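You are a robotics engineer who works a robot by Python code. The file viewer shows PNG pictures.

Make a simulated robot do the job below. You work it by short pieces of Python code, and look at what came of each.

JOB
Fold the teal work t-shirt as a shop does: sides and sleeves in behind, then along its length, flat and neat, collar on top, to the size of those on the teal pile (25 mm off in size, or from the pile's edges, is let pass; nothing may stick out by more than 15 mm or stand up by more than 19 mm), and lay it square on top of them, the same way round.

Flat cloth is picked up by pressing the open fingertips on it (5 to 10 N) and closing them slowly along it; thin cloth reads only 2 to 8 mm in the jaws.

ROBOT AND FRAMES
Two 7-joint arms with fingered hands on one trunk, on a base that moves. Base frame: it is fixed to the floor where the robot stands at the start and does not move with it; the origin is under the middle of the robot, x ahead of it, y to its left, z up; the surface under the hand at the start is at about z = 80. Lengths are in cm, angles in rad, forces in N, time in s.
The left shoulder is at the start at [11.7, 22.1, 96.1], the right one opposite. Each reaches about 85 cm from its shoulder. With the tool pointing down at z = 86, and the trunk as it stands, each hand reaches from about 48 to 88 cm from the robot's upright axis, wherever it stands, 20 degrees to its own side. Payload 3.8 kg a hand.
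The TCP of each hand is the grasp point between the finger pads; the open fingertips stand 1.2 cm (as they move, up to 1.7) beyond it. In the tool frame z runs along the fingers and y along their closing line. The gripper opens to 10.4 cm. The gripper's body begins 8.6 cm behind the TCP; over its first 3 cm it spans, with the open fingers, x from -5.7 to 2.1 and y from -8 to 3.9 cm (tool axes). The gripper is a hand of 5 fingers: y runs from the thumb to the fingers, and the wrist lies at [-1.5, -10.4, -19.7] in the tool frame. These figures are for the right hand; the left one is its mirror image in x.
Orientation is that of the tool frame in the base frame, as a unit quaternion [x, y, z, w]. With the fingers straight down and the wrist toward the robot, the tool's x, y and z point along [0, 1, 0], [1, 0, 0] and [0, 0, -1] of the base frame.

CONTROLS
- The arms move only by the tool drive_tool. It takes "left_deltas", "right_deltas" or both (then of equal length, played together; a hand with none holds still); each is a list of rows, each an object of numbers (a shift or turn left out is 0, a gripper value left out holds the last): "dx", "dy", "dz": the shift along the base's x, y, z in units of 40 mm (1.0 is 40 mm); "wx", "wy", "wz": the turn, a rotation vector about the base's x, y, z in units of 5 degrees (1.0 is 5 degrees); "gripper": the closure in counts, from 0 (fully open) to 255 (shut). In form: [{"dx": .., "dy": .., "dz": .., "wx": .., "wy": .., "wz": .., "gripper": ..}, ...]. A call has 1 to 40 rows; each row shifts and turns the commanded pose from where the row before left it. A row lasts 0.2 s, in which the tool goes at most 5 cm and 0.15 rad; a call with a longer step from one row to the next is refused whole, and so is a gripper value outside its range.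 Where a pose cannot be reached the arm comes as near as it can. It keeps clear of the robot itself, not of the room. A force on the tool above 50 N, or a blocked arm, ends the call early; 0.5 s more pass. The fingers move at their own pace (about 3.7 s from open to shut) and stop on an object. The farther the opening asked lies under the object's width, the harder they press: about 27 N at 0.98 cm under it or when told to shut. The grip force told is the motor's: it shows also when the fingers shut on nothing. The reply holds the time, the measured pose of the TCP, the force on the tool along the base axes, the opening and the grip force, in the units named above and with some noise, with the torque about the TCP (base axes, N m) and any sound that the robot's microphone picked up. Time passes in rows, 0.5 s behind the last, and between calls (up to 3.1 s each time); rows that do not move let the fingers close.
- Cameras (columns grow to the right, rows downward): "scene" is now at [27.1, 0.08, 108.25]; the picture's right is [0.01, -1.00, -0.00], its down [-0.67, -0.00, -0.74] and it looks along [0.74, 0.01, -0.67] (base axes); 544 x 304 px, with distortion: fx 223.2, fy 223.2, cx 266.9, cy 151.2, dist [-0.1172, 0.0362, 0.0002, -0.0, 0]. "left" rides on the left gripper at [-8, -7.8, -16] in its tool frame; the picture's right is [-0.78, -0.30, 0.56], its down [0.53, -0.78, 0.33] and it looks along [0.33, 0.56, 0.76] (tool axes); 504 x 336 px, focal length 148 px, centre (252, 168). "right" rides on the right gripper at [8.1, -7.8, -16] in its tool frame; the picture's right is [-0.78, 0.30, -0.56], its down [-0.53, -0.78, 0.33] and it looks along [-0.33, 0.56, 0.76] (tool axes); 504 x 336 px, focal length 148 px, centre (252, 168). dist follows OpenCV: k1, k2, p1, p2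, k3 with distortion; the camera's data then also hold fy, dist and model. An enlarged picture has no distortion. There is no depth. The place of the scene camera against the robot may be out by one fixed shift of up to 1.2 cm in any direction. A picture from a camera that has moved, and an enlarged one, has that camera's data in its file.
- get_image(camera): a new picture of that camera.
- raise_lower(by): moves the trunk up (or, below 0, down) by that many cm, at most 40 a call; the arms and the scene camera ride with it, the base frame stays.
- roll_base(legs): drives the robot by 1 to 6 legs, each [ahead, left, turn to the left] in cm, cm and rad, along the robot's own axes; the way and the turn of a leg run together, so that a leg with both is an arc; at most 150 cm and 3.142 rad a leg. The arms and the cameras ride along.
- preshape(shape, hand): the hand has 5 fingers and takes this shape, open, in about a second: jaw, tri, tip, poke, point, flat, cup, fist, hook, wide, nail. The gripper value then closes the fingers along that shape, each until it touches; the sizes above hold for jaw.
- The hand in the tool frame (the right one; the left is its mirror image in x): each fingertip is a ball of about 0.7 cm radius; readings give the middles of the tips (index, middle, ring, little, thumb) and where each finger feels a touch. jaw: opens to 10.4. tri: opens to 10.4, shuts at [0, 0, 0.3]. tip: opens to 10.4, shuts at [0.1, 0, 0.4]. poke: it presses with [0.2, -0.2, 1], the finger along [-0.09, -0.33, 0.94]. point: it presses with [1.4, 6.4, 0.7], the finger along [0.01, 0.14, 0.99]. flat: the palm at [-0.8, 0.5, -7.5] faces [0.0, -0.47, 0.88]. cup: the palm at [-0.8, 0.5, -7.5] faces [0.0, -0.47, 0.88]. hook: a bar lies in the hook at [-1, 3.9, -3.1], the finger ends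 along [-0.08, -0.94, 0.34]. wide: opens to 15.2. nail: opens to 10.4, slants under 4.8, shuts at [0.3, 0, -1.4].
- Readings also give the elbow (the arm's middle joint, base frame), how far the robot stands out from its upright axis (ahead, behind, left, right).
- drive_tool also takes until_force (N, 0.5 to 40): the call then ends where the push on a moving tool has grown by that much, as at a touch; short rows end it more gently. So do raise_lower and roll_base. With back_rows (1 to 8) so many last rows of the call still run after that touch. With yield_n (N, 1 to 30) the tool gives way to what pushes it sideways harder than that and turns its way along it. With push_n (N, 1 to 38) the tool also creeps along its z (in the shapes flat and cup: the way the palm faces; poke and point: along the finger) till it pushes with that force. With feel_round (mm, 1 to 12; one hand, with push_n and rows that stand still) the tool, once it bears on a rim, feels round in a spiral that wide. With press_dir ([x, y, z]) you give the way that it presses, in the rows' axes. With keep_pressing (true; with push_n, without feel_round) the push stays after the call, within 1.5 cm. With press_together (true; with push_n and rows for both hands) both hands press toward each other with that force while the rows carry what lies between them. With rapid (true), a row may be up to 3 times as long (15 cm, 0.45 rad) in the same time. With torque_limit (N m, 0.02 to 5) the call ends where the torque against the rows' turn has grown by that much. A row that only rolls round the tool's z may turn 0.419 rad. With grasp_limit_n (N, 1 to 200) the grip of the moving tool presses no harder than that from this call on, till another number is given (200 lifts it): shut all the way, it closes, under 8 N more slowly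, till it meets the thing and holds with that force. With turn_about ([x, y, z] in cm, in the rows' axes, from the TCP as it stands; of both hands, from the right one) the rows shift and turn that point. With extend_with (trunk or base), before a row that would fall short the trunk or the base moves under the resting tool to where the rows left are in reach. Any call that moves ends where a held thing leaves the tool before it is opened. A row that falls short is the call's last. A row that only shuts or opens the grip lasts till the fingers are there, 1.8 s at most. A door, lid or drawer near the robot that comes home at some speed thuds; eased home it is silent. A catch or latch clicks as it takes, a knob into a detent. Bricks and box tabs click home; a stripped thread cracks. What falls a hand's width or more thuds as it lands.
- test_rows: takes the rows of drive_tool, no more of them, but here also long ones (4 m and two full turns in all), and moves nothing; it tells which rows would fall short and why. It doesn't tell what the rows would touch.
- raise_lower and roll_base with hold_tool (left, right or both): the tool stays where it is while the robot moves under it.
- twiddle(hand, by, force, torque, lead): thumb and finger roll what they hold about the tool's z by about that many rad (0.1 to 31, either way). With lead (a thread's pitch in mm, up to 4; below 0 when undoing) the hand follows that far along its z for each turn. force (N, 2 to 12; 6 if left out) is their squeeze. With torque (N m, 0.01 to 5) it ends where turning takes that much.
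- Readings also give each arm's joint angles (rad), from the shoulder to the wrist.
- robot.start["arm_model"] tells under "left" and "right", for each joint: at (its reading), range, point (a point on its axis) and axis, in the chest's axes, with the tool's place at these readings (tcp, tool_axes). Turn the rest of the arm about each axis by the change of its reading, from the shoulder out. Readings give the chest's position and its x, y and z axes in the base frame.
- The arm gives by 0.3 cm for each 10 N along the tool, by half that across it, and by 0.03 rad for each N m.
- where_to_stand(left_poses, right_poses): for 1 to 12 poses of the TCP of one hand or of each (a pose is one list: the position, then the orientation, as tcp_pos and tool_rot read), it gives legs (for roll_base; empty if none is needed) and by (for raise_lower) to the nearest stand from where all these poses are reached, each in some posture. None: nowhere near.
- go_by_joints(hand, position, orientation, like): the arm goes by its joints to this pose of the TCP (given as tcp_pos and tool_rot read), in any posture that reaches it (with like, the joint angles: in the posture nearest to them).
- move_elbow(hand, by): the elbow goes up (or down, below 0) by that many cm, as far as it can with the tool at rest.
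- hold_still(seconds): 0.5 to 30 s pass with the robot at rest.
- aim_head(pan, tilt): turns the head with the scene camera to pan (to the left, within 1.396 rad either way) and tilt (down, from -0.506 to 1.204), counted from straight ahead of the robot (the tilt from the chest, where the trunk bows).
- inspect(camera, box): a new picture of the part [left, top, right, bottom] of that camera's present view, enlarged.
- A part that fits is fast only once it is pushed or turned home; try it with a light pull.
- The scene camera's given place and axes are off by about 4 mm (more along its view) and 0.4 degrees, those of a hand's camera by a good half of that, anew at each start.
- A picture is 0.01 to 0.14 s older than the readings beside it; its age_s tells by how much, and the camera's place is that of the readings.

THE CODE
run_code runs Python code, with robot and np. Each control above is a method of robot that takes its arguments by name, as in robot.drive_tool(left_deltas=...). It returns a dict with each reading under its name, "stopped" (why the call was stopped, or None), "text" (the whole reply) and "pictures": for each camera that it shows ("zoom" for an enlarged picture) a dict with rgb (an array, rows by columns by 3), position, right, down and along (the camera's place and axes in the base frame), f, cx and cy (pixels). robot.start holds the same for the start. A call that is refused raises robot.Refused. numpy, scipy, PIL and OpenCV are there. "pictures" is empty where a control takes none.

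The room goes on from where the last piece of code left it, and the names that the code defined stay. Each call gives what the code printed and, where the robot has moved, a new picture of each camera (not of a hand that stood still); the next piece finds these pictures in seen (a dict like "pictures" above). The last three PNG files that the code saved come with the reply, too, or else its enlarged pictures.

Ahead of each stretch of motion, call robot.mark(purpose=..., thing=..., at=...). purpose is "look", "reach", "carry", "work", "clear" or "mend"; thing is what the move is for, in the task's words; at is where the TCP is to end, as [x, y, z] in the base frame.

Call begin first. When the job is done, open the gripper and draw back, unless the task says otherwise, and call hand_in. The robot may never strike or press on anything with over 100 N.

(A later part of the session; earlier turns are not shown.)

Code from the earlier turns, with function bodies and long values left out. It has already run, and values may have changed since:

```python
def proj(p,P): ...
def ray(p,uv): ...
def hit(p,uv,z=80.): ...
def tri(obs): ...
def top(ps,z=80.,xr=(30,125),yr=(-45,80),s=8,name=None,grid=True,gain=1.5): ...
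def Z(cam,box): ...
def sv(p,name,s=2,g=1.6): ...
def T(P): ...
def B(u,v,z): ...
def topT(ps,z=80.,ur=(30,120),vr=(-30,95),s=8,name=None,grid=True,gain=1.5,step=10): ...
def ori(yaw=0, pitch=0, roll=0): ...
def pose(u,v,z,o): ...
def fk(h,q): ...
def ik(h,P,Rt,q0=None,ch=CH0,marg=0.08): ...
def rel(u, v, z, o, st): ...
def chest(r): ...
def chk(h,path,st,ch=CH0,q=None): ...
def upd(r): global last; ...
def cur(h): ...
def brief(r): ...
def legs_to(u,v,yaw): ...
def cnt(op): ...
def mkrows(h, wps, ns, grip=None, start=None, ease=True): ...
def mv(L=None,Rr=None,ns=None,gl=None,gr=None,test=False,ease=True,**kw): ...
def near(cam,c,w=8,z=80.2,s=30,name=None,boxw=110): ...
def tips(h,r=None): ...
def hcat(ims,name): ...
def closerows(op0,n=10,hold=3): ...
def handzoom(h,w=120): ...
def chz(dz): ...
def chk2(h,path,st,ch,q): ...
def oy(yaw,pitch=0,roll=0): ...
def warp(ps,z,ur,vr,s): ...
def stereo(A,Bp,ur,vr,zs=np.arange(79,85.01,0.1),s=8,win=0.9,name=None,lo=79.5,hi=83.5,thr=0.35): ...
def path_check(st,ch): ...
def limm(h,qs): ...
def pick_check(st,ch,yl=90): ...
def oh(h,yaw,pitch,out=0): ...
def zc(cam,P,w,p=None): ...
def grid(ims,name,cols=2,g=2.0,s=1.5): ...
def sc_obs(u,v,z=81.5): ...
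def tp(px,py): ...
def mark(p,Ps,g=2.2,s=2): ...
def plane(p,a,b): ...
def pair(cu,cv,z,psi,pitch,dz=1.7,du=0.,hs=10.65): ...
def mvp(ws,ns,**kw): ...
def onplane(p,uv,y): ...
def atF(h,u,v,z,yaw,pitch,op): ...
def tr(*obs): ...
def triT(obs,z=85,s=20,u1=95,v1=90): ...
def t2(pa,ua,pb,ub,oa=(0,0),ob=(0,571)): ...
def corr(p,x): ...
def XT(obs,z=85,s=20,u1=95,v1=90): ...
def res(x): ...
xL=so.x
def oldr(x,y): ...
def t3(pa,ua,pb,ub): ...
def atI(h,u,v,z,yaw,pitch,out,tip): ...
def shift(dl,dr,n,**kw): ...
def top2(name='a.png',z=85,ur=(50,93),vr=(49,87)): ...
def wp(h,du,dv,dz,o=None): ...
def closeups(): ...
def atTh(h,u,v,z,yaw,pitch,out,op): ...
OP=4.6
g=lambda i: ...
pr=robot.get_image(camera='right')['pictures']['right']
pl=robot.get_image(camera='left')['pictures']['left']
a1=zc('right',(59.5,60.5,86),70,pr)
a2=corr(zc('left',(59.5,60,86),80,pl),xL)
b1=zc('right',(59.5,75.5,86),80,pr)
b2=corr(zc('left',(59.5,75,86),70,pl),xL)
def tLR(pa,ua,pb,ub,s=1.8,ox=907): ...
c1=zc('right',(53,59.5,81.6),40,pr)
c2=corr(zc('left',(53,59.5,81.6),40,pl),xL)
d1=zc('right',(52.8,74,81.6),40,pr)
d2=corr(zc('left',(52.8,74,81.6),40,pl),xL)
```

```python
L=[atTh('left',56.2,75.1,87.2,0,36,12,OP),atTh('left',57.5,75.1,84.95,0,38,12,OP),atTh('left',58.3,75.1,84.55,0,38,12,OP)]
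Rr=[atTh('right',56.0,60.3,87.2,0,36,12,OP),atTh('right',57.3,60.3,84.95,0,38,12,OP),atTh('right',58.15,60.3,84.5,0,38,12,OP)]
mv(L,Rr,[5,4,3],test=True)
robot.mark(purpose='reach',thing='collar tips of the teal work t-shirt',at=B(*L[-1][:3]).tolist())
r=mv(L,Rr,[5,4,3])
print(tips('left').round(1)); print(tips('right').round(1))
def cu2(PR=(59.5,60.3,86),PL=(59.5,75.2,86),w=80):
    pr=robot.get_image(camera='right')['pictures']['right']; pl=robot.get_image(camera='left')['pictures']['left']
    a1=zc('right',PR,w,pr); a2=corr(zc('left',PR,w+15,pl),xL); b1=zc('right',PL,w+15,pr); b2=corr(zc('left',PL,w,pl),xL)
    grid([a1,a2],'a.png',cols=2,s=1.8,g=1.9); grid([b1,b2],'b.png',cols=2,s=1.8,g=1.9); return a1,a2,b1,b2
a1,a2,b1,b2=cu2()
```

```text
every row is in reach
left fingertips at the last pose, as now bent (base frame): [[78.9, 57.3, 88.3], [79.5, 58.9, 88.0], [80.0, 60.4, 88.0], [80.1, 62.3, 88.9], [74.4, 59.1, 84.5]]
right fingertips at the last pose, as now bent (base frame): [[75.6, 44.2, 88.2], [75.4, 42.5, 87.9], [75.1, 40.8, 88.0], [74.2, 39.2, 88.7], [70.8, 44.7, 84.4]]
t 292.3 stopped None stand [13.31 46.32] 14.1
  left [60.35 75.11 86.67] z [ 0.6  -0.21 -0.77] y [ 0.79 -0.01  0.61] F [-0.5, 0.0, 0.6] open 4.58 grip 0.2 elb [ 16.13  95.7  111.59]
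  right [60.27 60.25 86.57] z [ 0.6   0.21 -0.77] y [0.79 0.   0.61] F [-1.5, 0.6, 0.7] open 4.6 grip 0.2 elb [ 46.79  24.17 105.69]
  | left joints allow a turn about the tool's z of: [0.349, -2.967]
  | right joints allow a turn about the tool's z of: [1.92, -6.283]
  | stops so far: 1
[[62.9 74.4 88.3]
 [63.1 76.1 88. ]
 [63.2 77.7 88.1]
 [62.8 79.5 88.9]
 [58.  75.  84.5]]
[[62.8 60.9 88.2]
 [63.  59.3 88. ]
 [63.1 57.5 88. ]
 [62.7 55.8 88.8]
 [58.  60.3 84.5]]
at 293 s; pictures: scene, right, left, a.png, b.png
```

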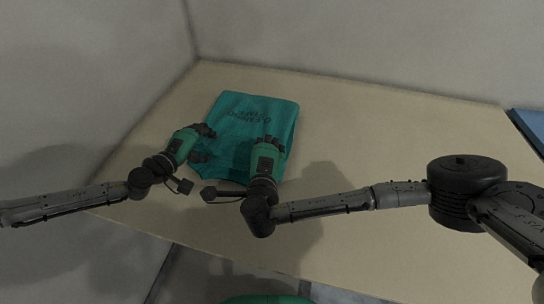

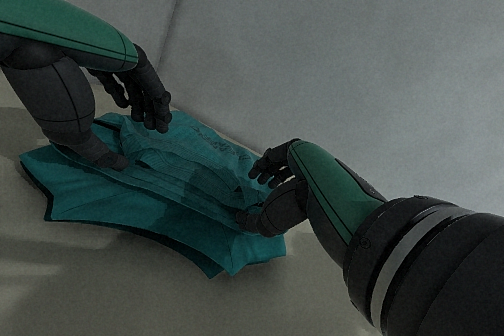

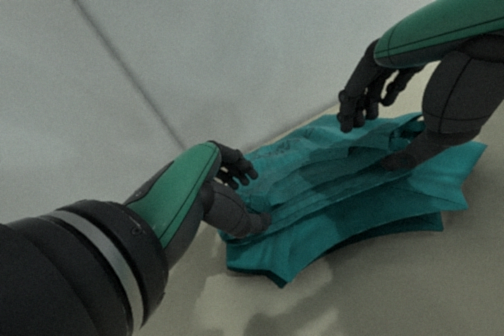

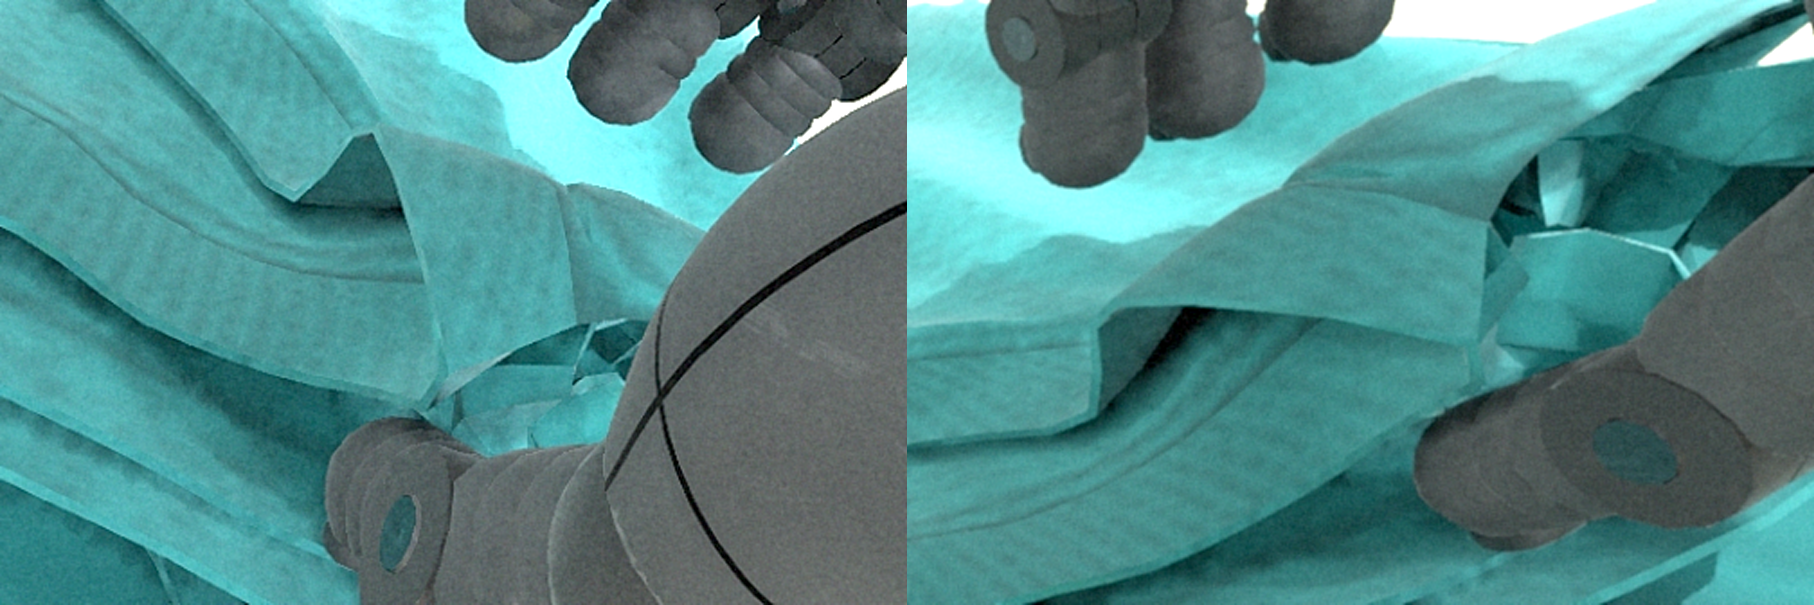

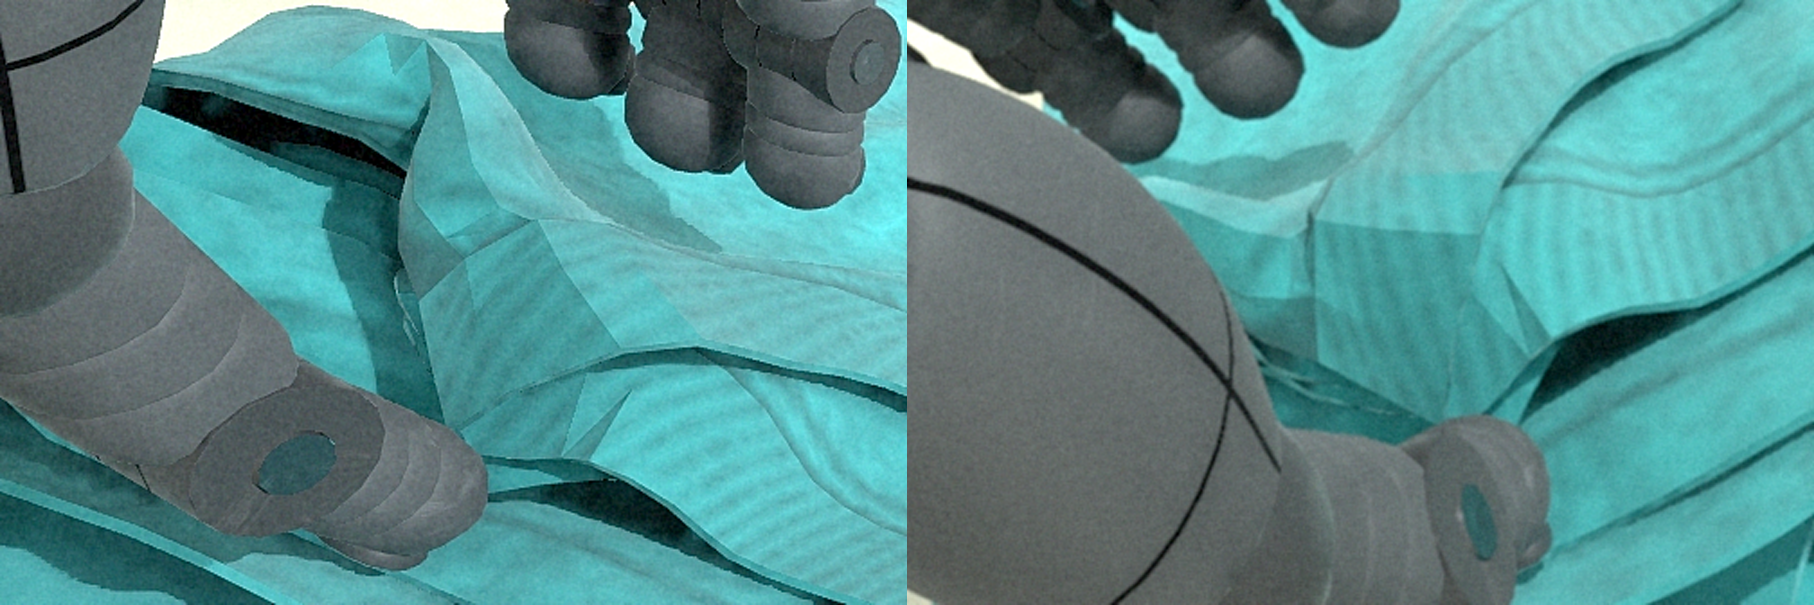

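```python
print('R tip',tLR(a1,(425,410),a2,(1470,388)),tLR(a1,(443,375),a2,(1478,345)))
print('R seam',tLR(a1,(577,325),a2,(1487,222)))
print('R hump',tLR(a1,(372,132),a2,(1110,310)))
print('R band low',tLR(a1,(295,200),a2,(1095,420)))
print('L tip',tLR(b1,(448,440),b2,(1445,420)))
print('L seam',tLR(b1,(420,298),b2,(1318,362)))
print('L band',tLR(b1,(625,350),b2,(1478,235)),tLR(b1,(535,220),b2,(1318,212)))
for nm,p_,X in (('Rthumb in a1',a1,tips('right')[4]),('Rthumb in a2',a2,tips('right')[4]),('Lthumb in b1',b1,tips('left')[4]),('Lthumb in b2',b2,tips('left')[4]),('Ridx a1',a1,tips('right')[0]),('Ridx a2',a2,tips('right')[0]),('Lidx b1',b1,tips('left')[0]),('Lidx b2',b2,tips('left')[0])):
    print(nm,(proj(p_,B(*X))*1.8).round(),'px/cm',round(p_['f']*1.8/np.linalg.norm(B(*X)-p_['position']),1))
print(T(a1['position']),T(b2['position']))
```

```text
R tip (array([58.8, 60.3, 85.6]), [17.0, 17.5]) (array([58.3, 60.5, 86.4]), [16.7, 17.3])
R seam (array([59.8, 59. , 86.8]), [16.2, 16.8])
R hump (array([62.4, 61.7, 86.5]), [14.7, 14.0])
R band low (array([63.1, 62. , 84.8]), [13.0, 12.4])
L tip (array([59.9, 75.1, 84.6]), [19.0, 19.7])
L seam (array([60.4, 76.2, 85.7]), [14.4, 14.7])
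L band (array([60.2, 73.8, 86.4]), [15.1, 16.3]) (array([60.5, 75.2, 87.3]), [17.0, 17.8])
Rthumb in a1 [379. 505.] px/cm 90.1
Rthumb in a2 [666. 529.] px/cm 68.6
Lthumb in b1 [333. 464.] px/cm 68.1
Lthumb in b2 [572. 571.] px/cm 90.9
Ridx a1 [504.  13.] px/cm 80.2
Ridx a2 [216. 184.] px/cm 63.1
Lidx b1 [768. 139.] px/cm 62.4
Lidx b2 [449.  48.] px/cm 81.7
[43.52 64.82 95.41] [44.08 70.55 95.88]
at 293 s; pictures: none, as the robot has not moved
```

```python
print('R thumb',tLR(a1,(388,478),a2,(1468,468)),tips('right')[4].round(1))
print('L thumb',tLR(b1,(432,488),b2,(1488,478)),tips('left')[4].round(1))
print('R idx',tLR(a1,(520,5),a2,(1083,135)),tips('right')[0].round(1))
print('L idx',tLR(b1,(805,158),b2,(1345,-8)),tips('left')[0].round(1))
pl=robot.get_image(camera='left')['pictures']['left']; pr=robot.get_image(camera='right')['pictures']['right']
w1=Z('right',[20,90,290,270]); w2=Z('left',[214,90,484,270])
grid([w1,w2],'a.png',cols=2,s=1.8,g=1.9)
```

```text
R thumb (array([59.4, 60. , 84.2]), [17.3, 18.0]) [58.  60.3 84.5]
L thumb (array([59.6, 75. , 84. ]), [14.8, 15.3]) [58.  75.  84.5]
R idx (array([64. , 60.6, 88.3]), [13.0, 12.5]) [62.8 60.9 88.2]
L idx (array([64. , 74.4, 88.2]), [13.4, 14.6]) [62.9 74.4 88.3]
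at 293 s; pictures: a.png
```

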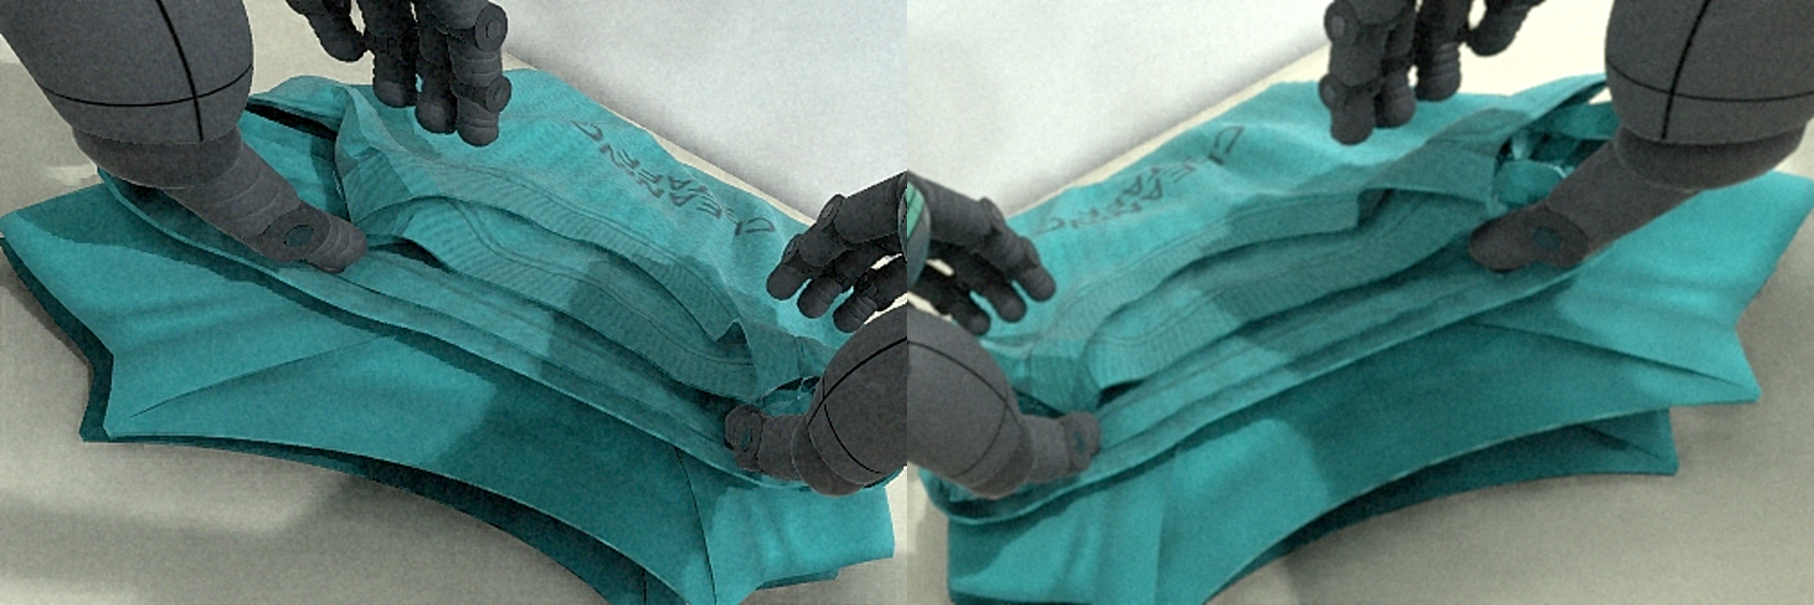

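```python
r=mv([wp('left',-0.5,0,1.2),wp('left',-0.3,0,2.5)],[wp('right',0,0,1.0),wp('right',0.3,0,2.0)],[3,3])
a1,a2,b1,b2=cu2((59.5,60.3,87.3),(59.5,75.2,87.5))
```

```text
t 294.2 stopped None stand [13.31 46.32] 14.1
  left [60.06 75.2  89.13] z [ 0.6  -0.21 -0.77] y [ 0.79 -0.    0.61] F [-0.2, -0.2, 0.0] open 4.68 grip 0.1 elb [ 15.39  96.24 112.9 ]
  right [60.65 60.27 88.61] z [ 0.6   0.21 -0.77] y [0.79 0.   0.61] F [-1.4, 0.5, 0.2] open 4.65 grip 0.0 elb [ 47.37  23.91 106.7 ]
  | left joints allow a turn about the tool's z of: [0.349, -2.793]
  | right joints allow a turn about the tool's z of: [1.571, -2.269]
  | stops so far: 1
at 294 s; pictures: scene, right, left, a.png, b.png
```

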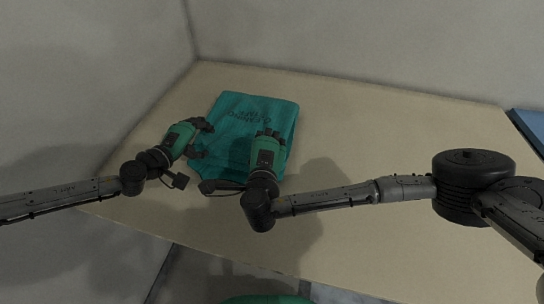

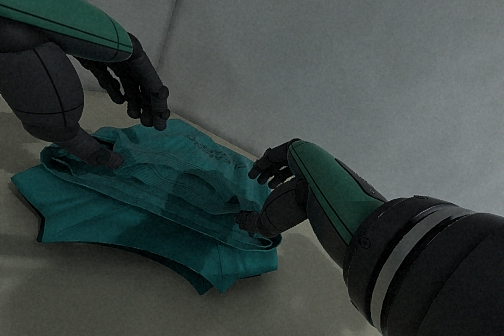

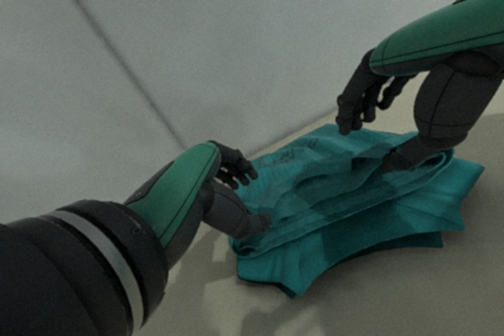

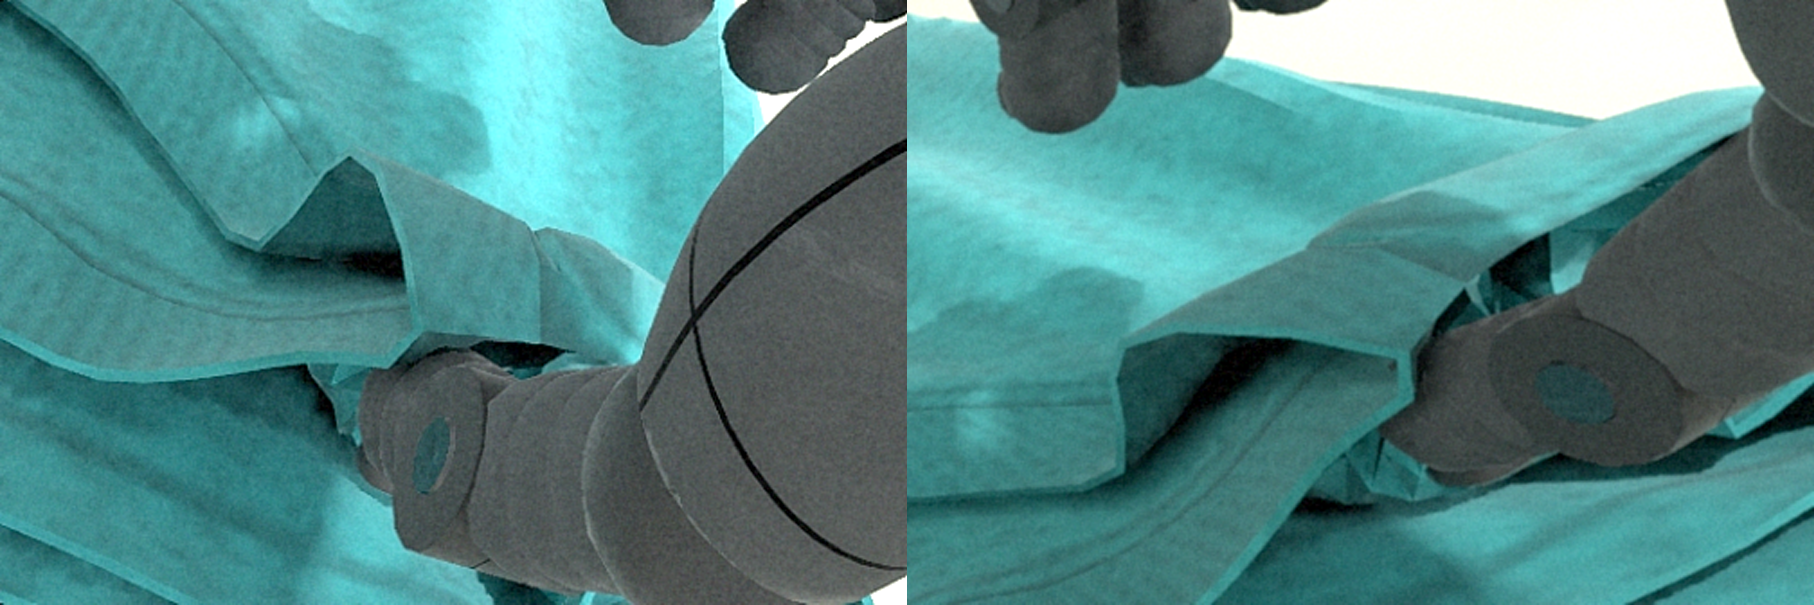

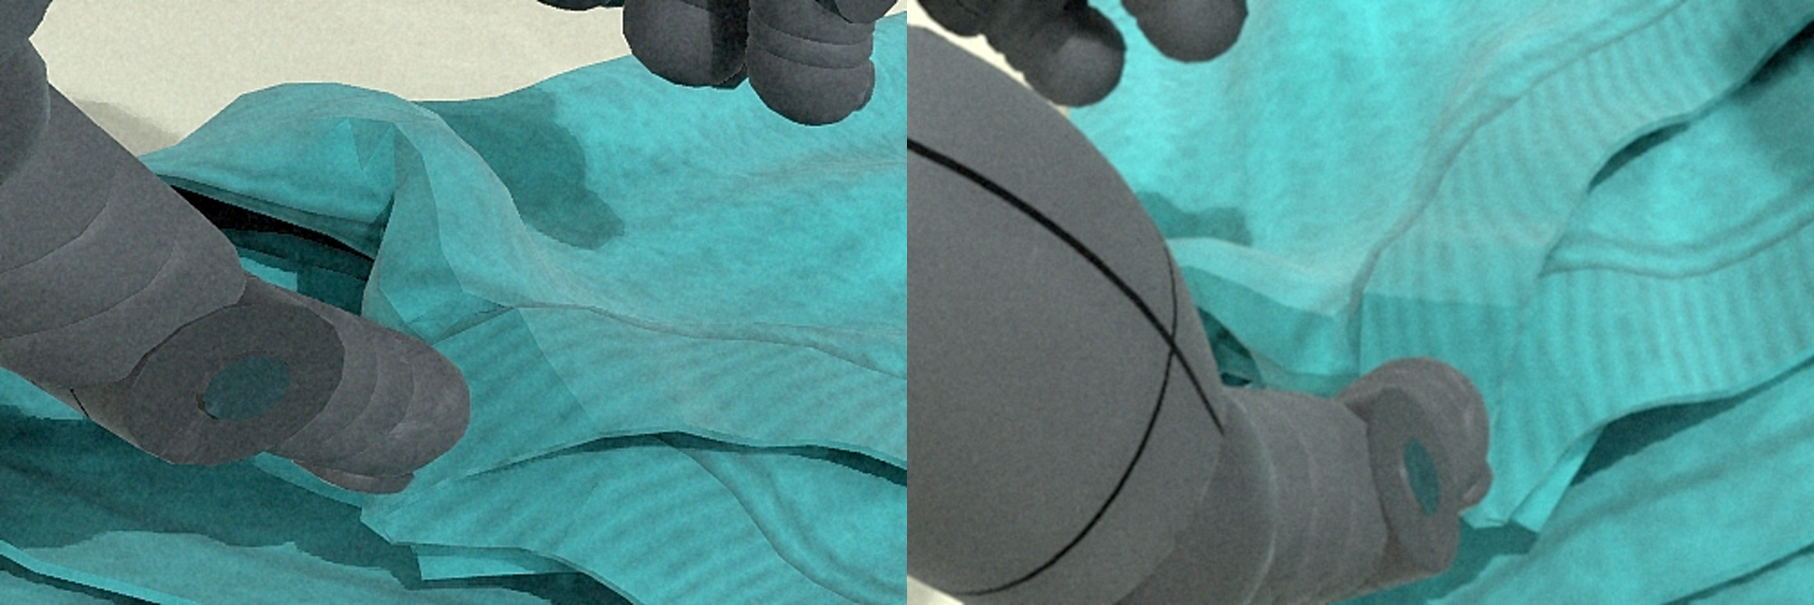

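```python
robot.mark(purpose='reach',thing='right collar tip of the teal work t-shirt',at=B(*wp('right',-0.85,0.3,-1.25)[:3]).tolist())
gs=[float(x) for x in np.linspace(cnt(4.6),255,10)[1:]]+[255.,255.]
r=mv(None,[wp('right',0.35,0.3,-0.35),wp('right',-0.85,0.3,-1.25),wp('right',-0.85,0.3,-1.25)],[3,6,2],gr=lambda i:gs[i],grasp_limit_n=14)
print(r['text'])
a1,a2,b1,b2=cu2((59.5,60.3,87.3),(59.5,75.2,86.5))
```

```text
t 296.8 stopped None stand [13.31 46.32] 14.1
  left [60.08 75.19 89.14] z [ 0.6  -0.21 -0.77] y [ 0.79 -0.01  0.61] F [-0.3, 0.0, 0.0] open 4.68 grip 0.1 elb [ 15.39  96.24 112.9 ]
  right [59.83 60.52 87.37] z [ 0.6   0.21 -0.77] y [0.79 0.   0.61] F [-1.1, 0.3, 0.6] open 0.0 grip 13.8 elb [ 46.86  24.28 105.82]
  | left_mean force: [-0.32, -0.13, 0.03]
  | right_mean force: [-1.2, 0.4, 0.54]
  | right joints allow a turn about the tool's z of: [1.745, -2.269]
  | stops so far: 1
clock: 296.8
left_tcp_pos: [76.28, 58.69, 89.14]
left_tool_rot: [0.763, 0.552, 0.122, 0.313]
left_wrist_force: [-0.3, 0.0, 0.0]
left_mean force: [-0.32, -0.13, 0.03]
left_wrist_torque: [0.0, 0.0, 0.01]
left_opening: 4.68
left_finger_force: 0.1
left_shape: jaw
left_fingertips: [[-0.67, 2.98, 0.39], [1.15, 3.01, 0.41], [2.68, 3.11, 0.05], [4.27, 3.29, -1.2], [-0.03, -3.17, 0.27]]
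left_joint angles: [0.997, 1.185, -1.562, 1.97, -0.791, -0.482, 2.203]
left_elbow: [37.9, 89.79, 112.9]
right_tcp_pos: [72.54, 44.5, 87.37]
right_tool_rot: [0.72, 0.608, 0.275, 0.193]
right_wrist_force: [-1.1, 0.3, 0.6]
right_mean force: [-1.2, 0.4, 0.54]
right_wrist_torque: [-0.02, 0.01, -0.06]
right_opening: 0.0
right_finger_force: 13.8
right_shape: jaw
right_fingertips: [[0.8, 0.43, 0.45], [-1.11, 0.12, 0.43], [-2.73, -0.15, -0.04], [-4.31, 0.18, -1.16], [0.11, -0.82, 0.4]]
right_joint angles: [1.103, 0.349, -1.819, 1.824, -0.351, -1.627, 2.014]
right_elbow: [51.3, 12.4, 105.82]
right joints allow a turn about the tool's z of: [1.745, -2.269]
trunk travel left (down, up): [-28.6, 17.0]
robot x, y, heading: [23.98, 41.81, 0.006]
stands out: [57.0, 38.0, 55.0, 36.0]
chest position: [23.26, 41.69, 121.49]
chest axes: [[0.997, 0.0057, -0.0776], [-0.0057, 1.0, -0.0001], [0.0776, 0.0005, 0.997]]
head pan, tilt: [0.002, 0.798]
stops so far: 1
at 297 s; pictures: scene, right, a.png, b.png
```

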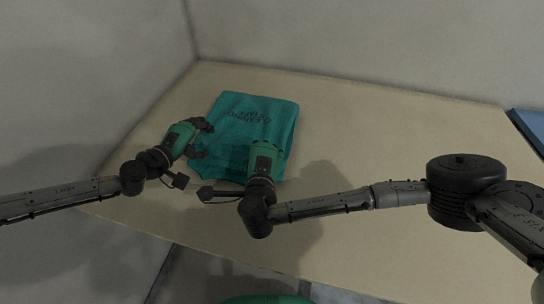

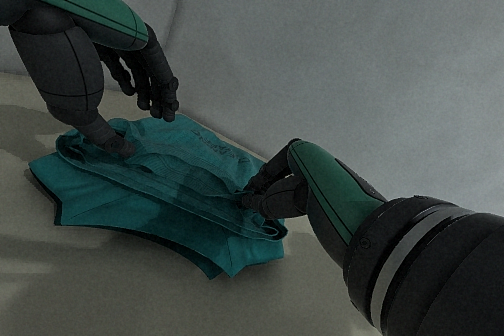

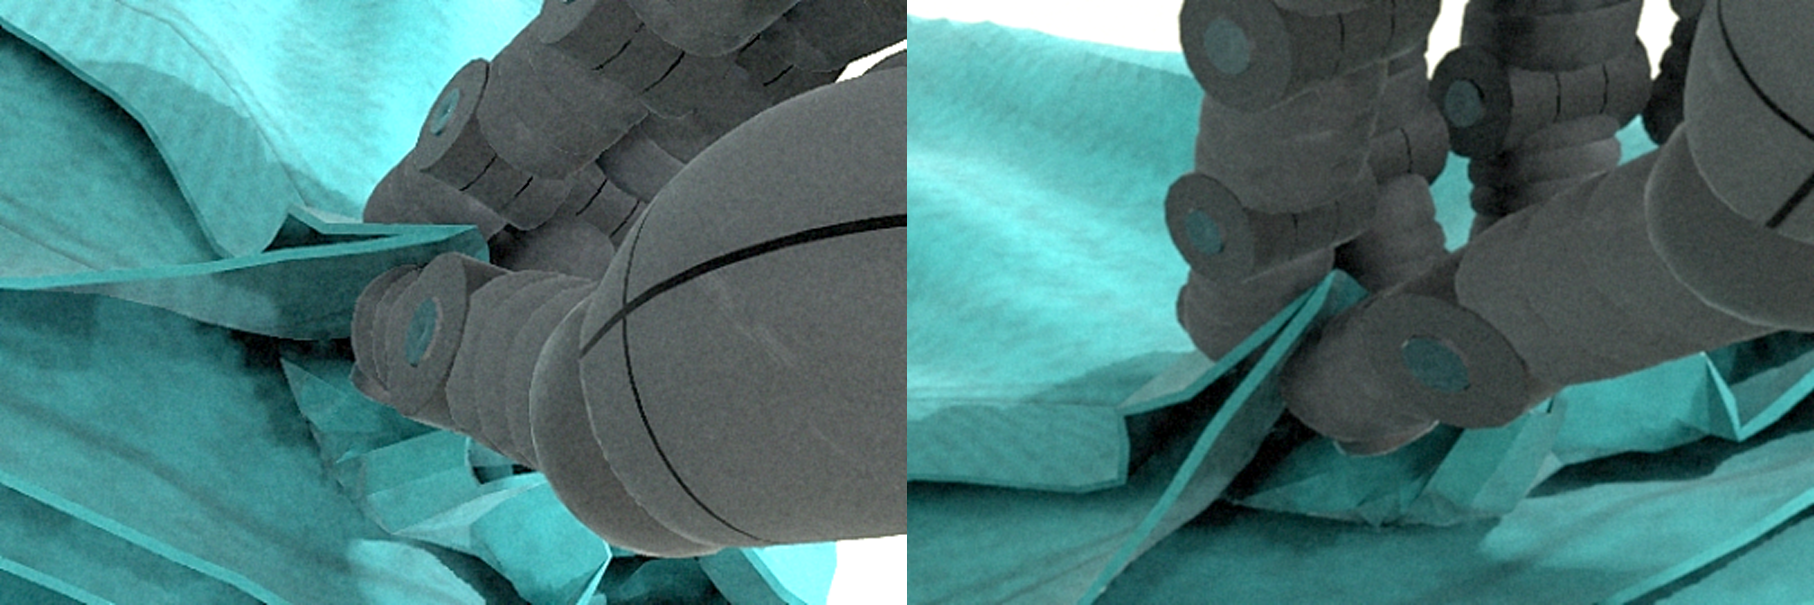

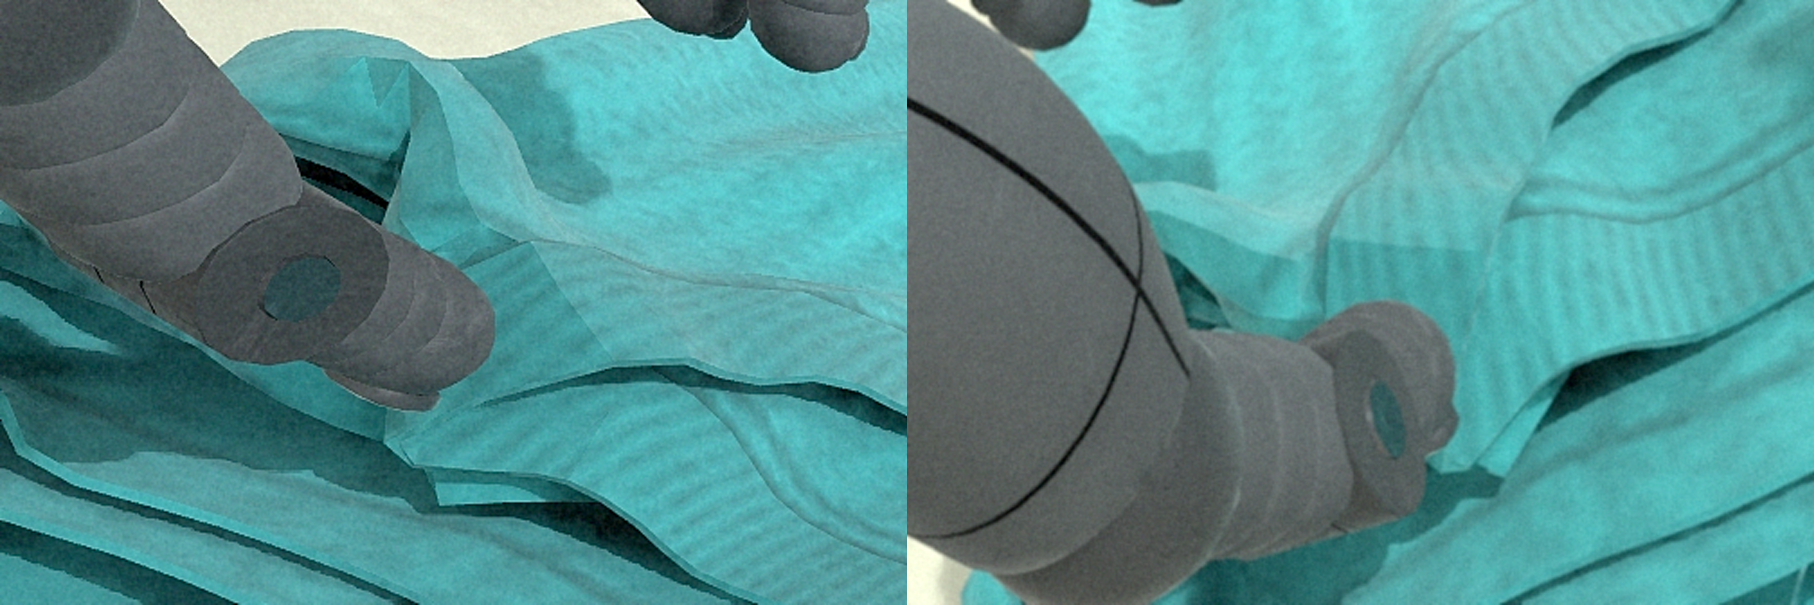

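```python
robot.mark(purpose='work',thing='lift the collar of the teal work t-shirt',at=B(*wp('right',0.5,0.4,5.5)[:3]).tolist())
r=mv([wp('left',-2.4,0,0.2),wp('left',-2.6,-0.8,-0.3)],[wp('right',0,0.1,1.5,oh('right',0,36,12)),wp('right',0.5,0.4,5.5,oh('right',0,24,12))],[3,5])
a1,a2,b1,b2=cu2((61,61,90),(59.5,73.5,86.5),w=100)
```

```text
t 299.1 stopped None stand [13.31 46.32] 14.1
  left [57.5  74.35 88.91] z [ 0.6  -0.21 -0.77] y [ 0.79 -0.01  0.61] F [-0.2, 0.0, 0.3] open 4.68 grip 0.1 elb [ 13.9   96.49 113.19]
  right [60.27 60.94 92.91] z [ 0.4   0.21 -0.89] y [ 0.91 -0.    0.41] F [-0.8, 0.5, 0.3] open 0.0 grip 13.8 elb [ 48.21  22.94 108.5 ]
  | left joints allow a turn about the tool's z of: [0.349, -2.793]
  | right joints allow a turn about the tool's z of: [1.222, -1.92]
  | stops so far: 1
at 299 s; pictures: scene, right, left, a.png, b.png
```

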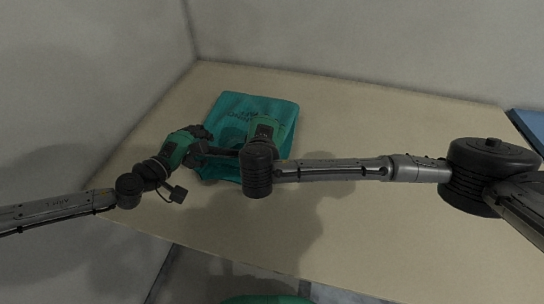

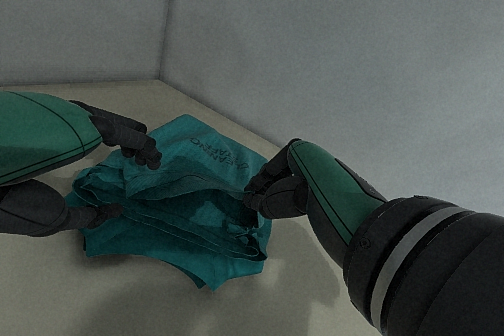

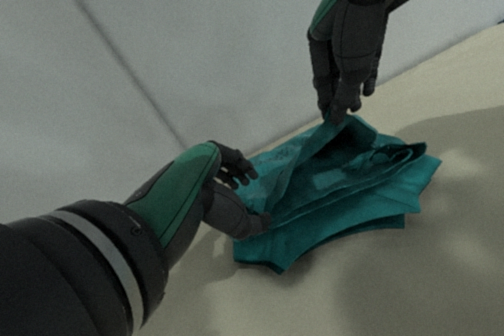

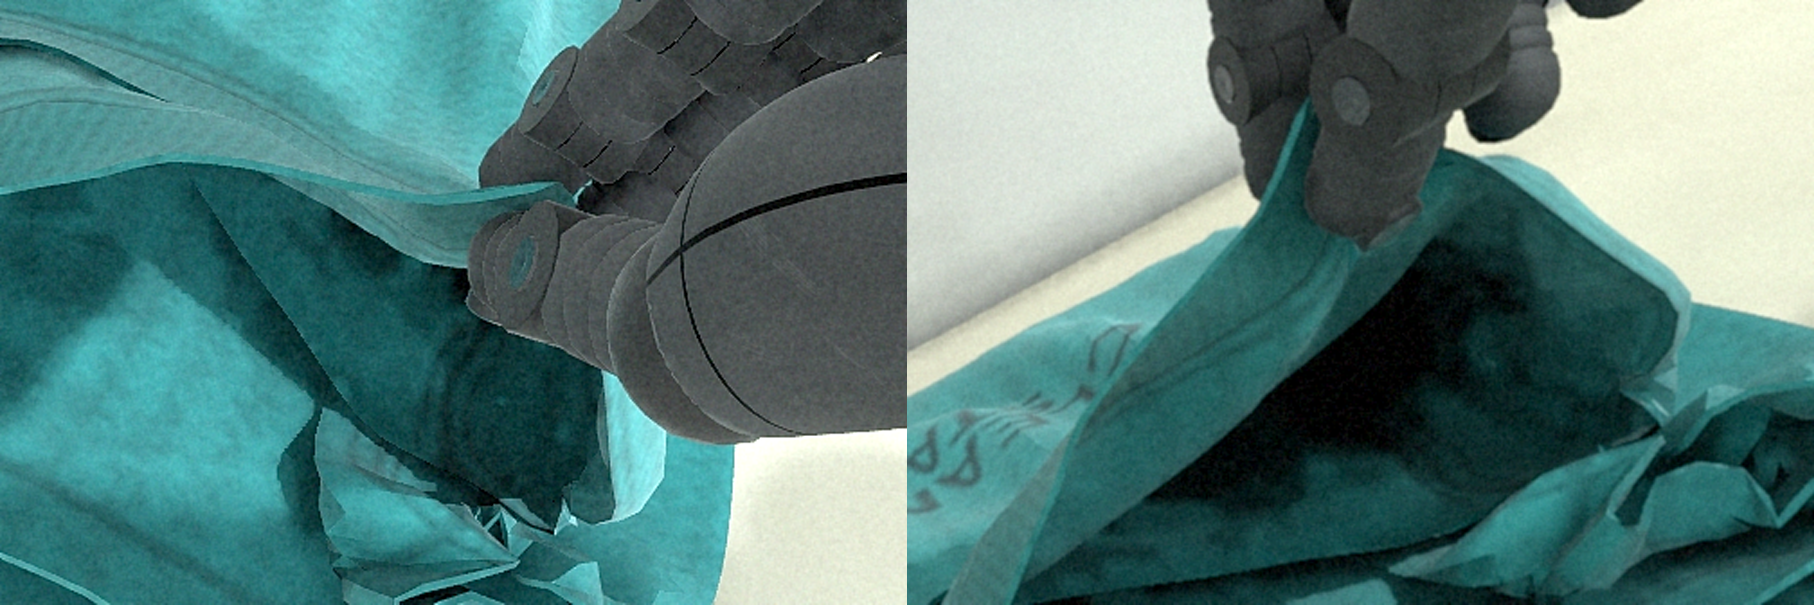

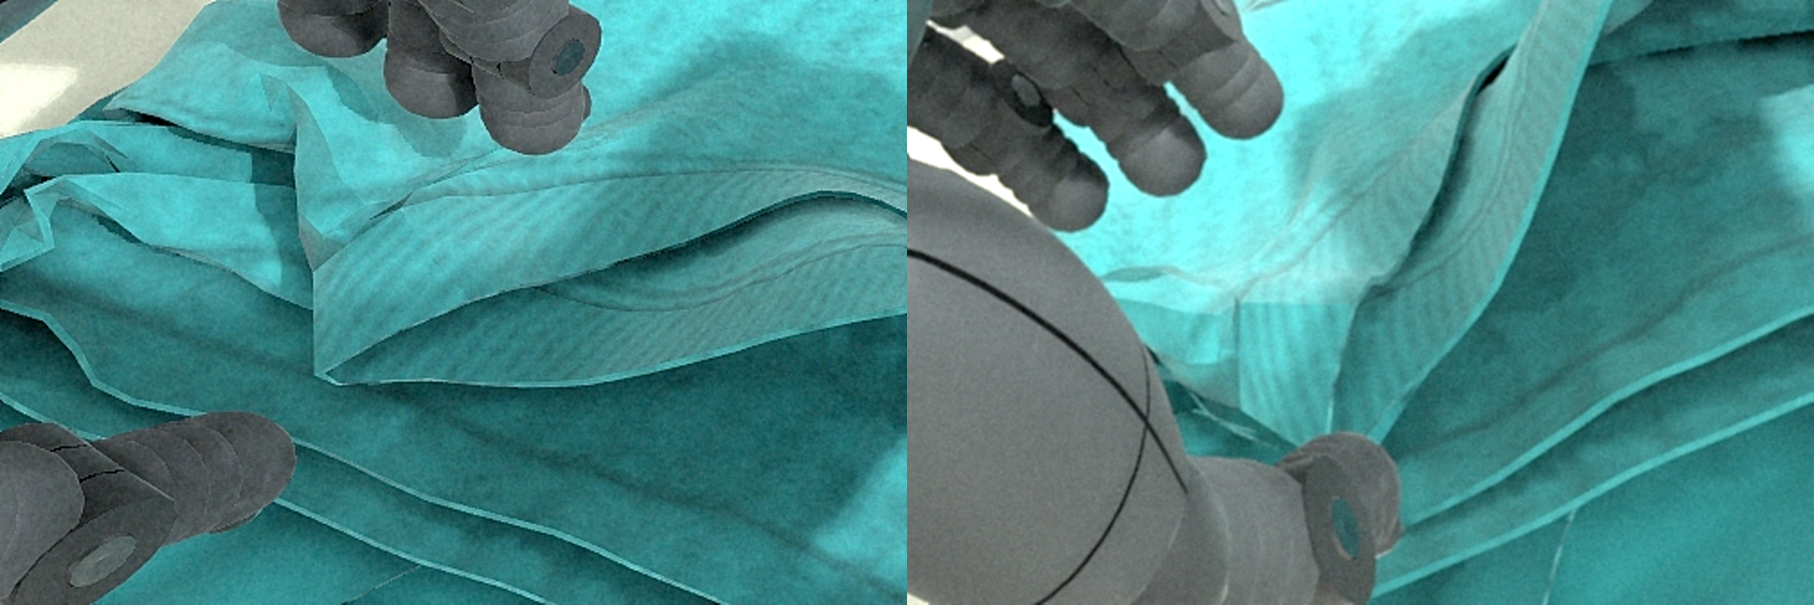

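```python
def curve_match(pa,ua,pb,poly,s=1.8,ox=907):
    poly=np.array(poly,float); t=np.linspace(0,len(poly)-1,200); pts=np.stack([np.interp(t,np.arange(len(poly)),poly[:,i]) for i in (0,1)],1)
    best=None
    for q in pts:
        X,e=tri([(pa,np.array(ua)/s),(pb,(q-[ox,0])/s)]); n=np.linalg.norm(e[0])+np.linalg.norm(e[1])
        if best is None or n<best[0]: best=(round(n,1),T(X).round(1),q.round())
    return best
for ua in [(440,384),(560,386),(750,350),(900,313)]:
    print(curve_match(b1,ua,b2,[(1350,480),(1380,440),(1500,290),(1560,160),(1610,0)]))
print('seam',tLR(b1,(315,275),b2,(1240,425)))
print('band pt',tLR(b1,(405,207),b2,(1237,300)))
print('L thumb',tLR(b1,(245,462),b2,(1345,485)),tips('left')[4].round(1))
print('L idx',tLR(b1,(532,105),b2,(1232,90)),tips('left')[0].round(1))
print([T(hit(b1,np.array((322,378))/1.8,z)).round(1).tolist() for z in (84.5,85,85.5)])
print(T(b1['position']),T(b2['position']))
```

```text
(np.float64(0.5), array([57.9, 72.6, 86.8]), array([1431.,  376.]))
(np.float64(0.0), array([58. , 70.9, 87.8]), array([1509.,  270.]))
(np.float64(0.2), array([58. , 68.4, 90.4]), array([1598.,   39.]))
(np.float64(29.4), array([61. , 67.4, 89.4]), array([1610.,    0.]))
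seam (array([59. , 75.7, 86.6]), [8.8, 8.0])
band pt (array([59.6, 74.8, 88.3]), [9.2, 8.4])
L thumb (array([55.5, 73.7, 87.4]), [10.0, 9.7]) [55.2 74.3 86.8]
L idx (array([59.8, 73.2, 91.4]), [8.9, 8.1]) [60.  73.6 90.5]
[[58.7, 75.0, 84.5], [58.4, 74.8, 85.0], [58.1, 74.6, 85.5]]
[ 46.13  65.5  105.44] [41.23 69.81 98.14]
at 299 s; pictures: none, as the robot has not moved
```

```python
O2=6.0
L=[atTh('left',56.4,72.3,85.4,0,38,12,O2),atTh('left',58.6,71.9,85.0,0,38,12,O2),atTh('left',59.0,72.5,86.4,0,38,12,O2),atTh('left',59.3,74.3,87.7,0,38,12,O2)]
mv(L,None,[4,4,3,4],test=True)
robot.mark(purpose='reach',thing='left collar tip of the teal work t-shirt',at=B(*L[-1][:3]).tolist())
r=mv(L,None,[4,4,3,4],gl=cnt(O2))
print(tips('left').round(1))
a1,a2,b1,b2=cu2((61,61,90),(59.5,74,88),w=80)
```

```text
every row is in reach
left fingertips at the last pose, as now bent (base frame): [[80.3, 56.2, 91.8], [80.9, 57.7, 91.5], [81.4, 59.3, 91.5], [81.4, 61.2, 92.4], [75.8, 57.9, 88.0]]
t 302.7 stopped None stand [13.31 46.32] 14.1
  left [61.98 74.4  90.18] z [ 0.6  -0.21 -0.77] y [0.79 0.   0.62] F [-0.3, -0.3, 0.1] open 5.85 grip 0.0 elb [ 16.78  95.96 112.71]
  right [60.3  60.95 92.87] z [ 0.4   0.21 -0.89] y [ 0.91 -0.    0.41] F [-0.9, 0.5, 0.0] open 0.0 grip 14.1 elb [ 48.4   23.03 108.81]
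  | left joints allow a turn about the tool's z of: [0.349, -2.793]
  | stops so far: 1
[[65.1 73.7 92.3]
 [65.3 75.4 91.9]
 [65.4 77.  92. ]
 [65.  79.  92.8]
 [59.2 74.4 87.6]]
at 303 s; pictures: scene, left, a.png, b.png
```

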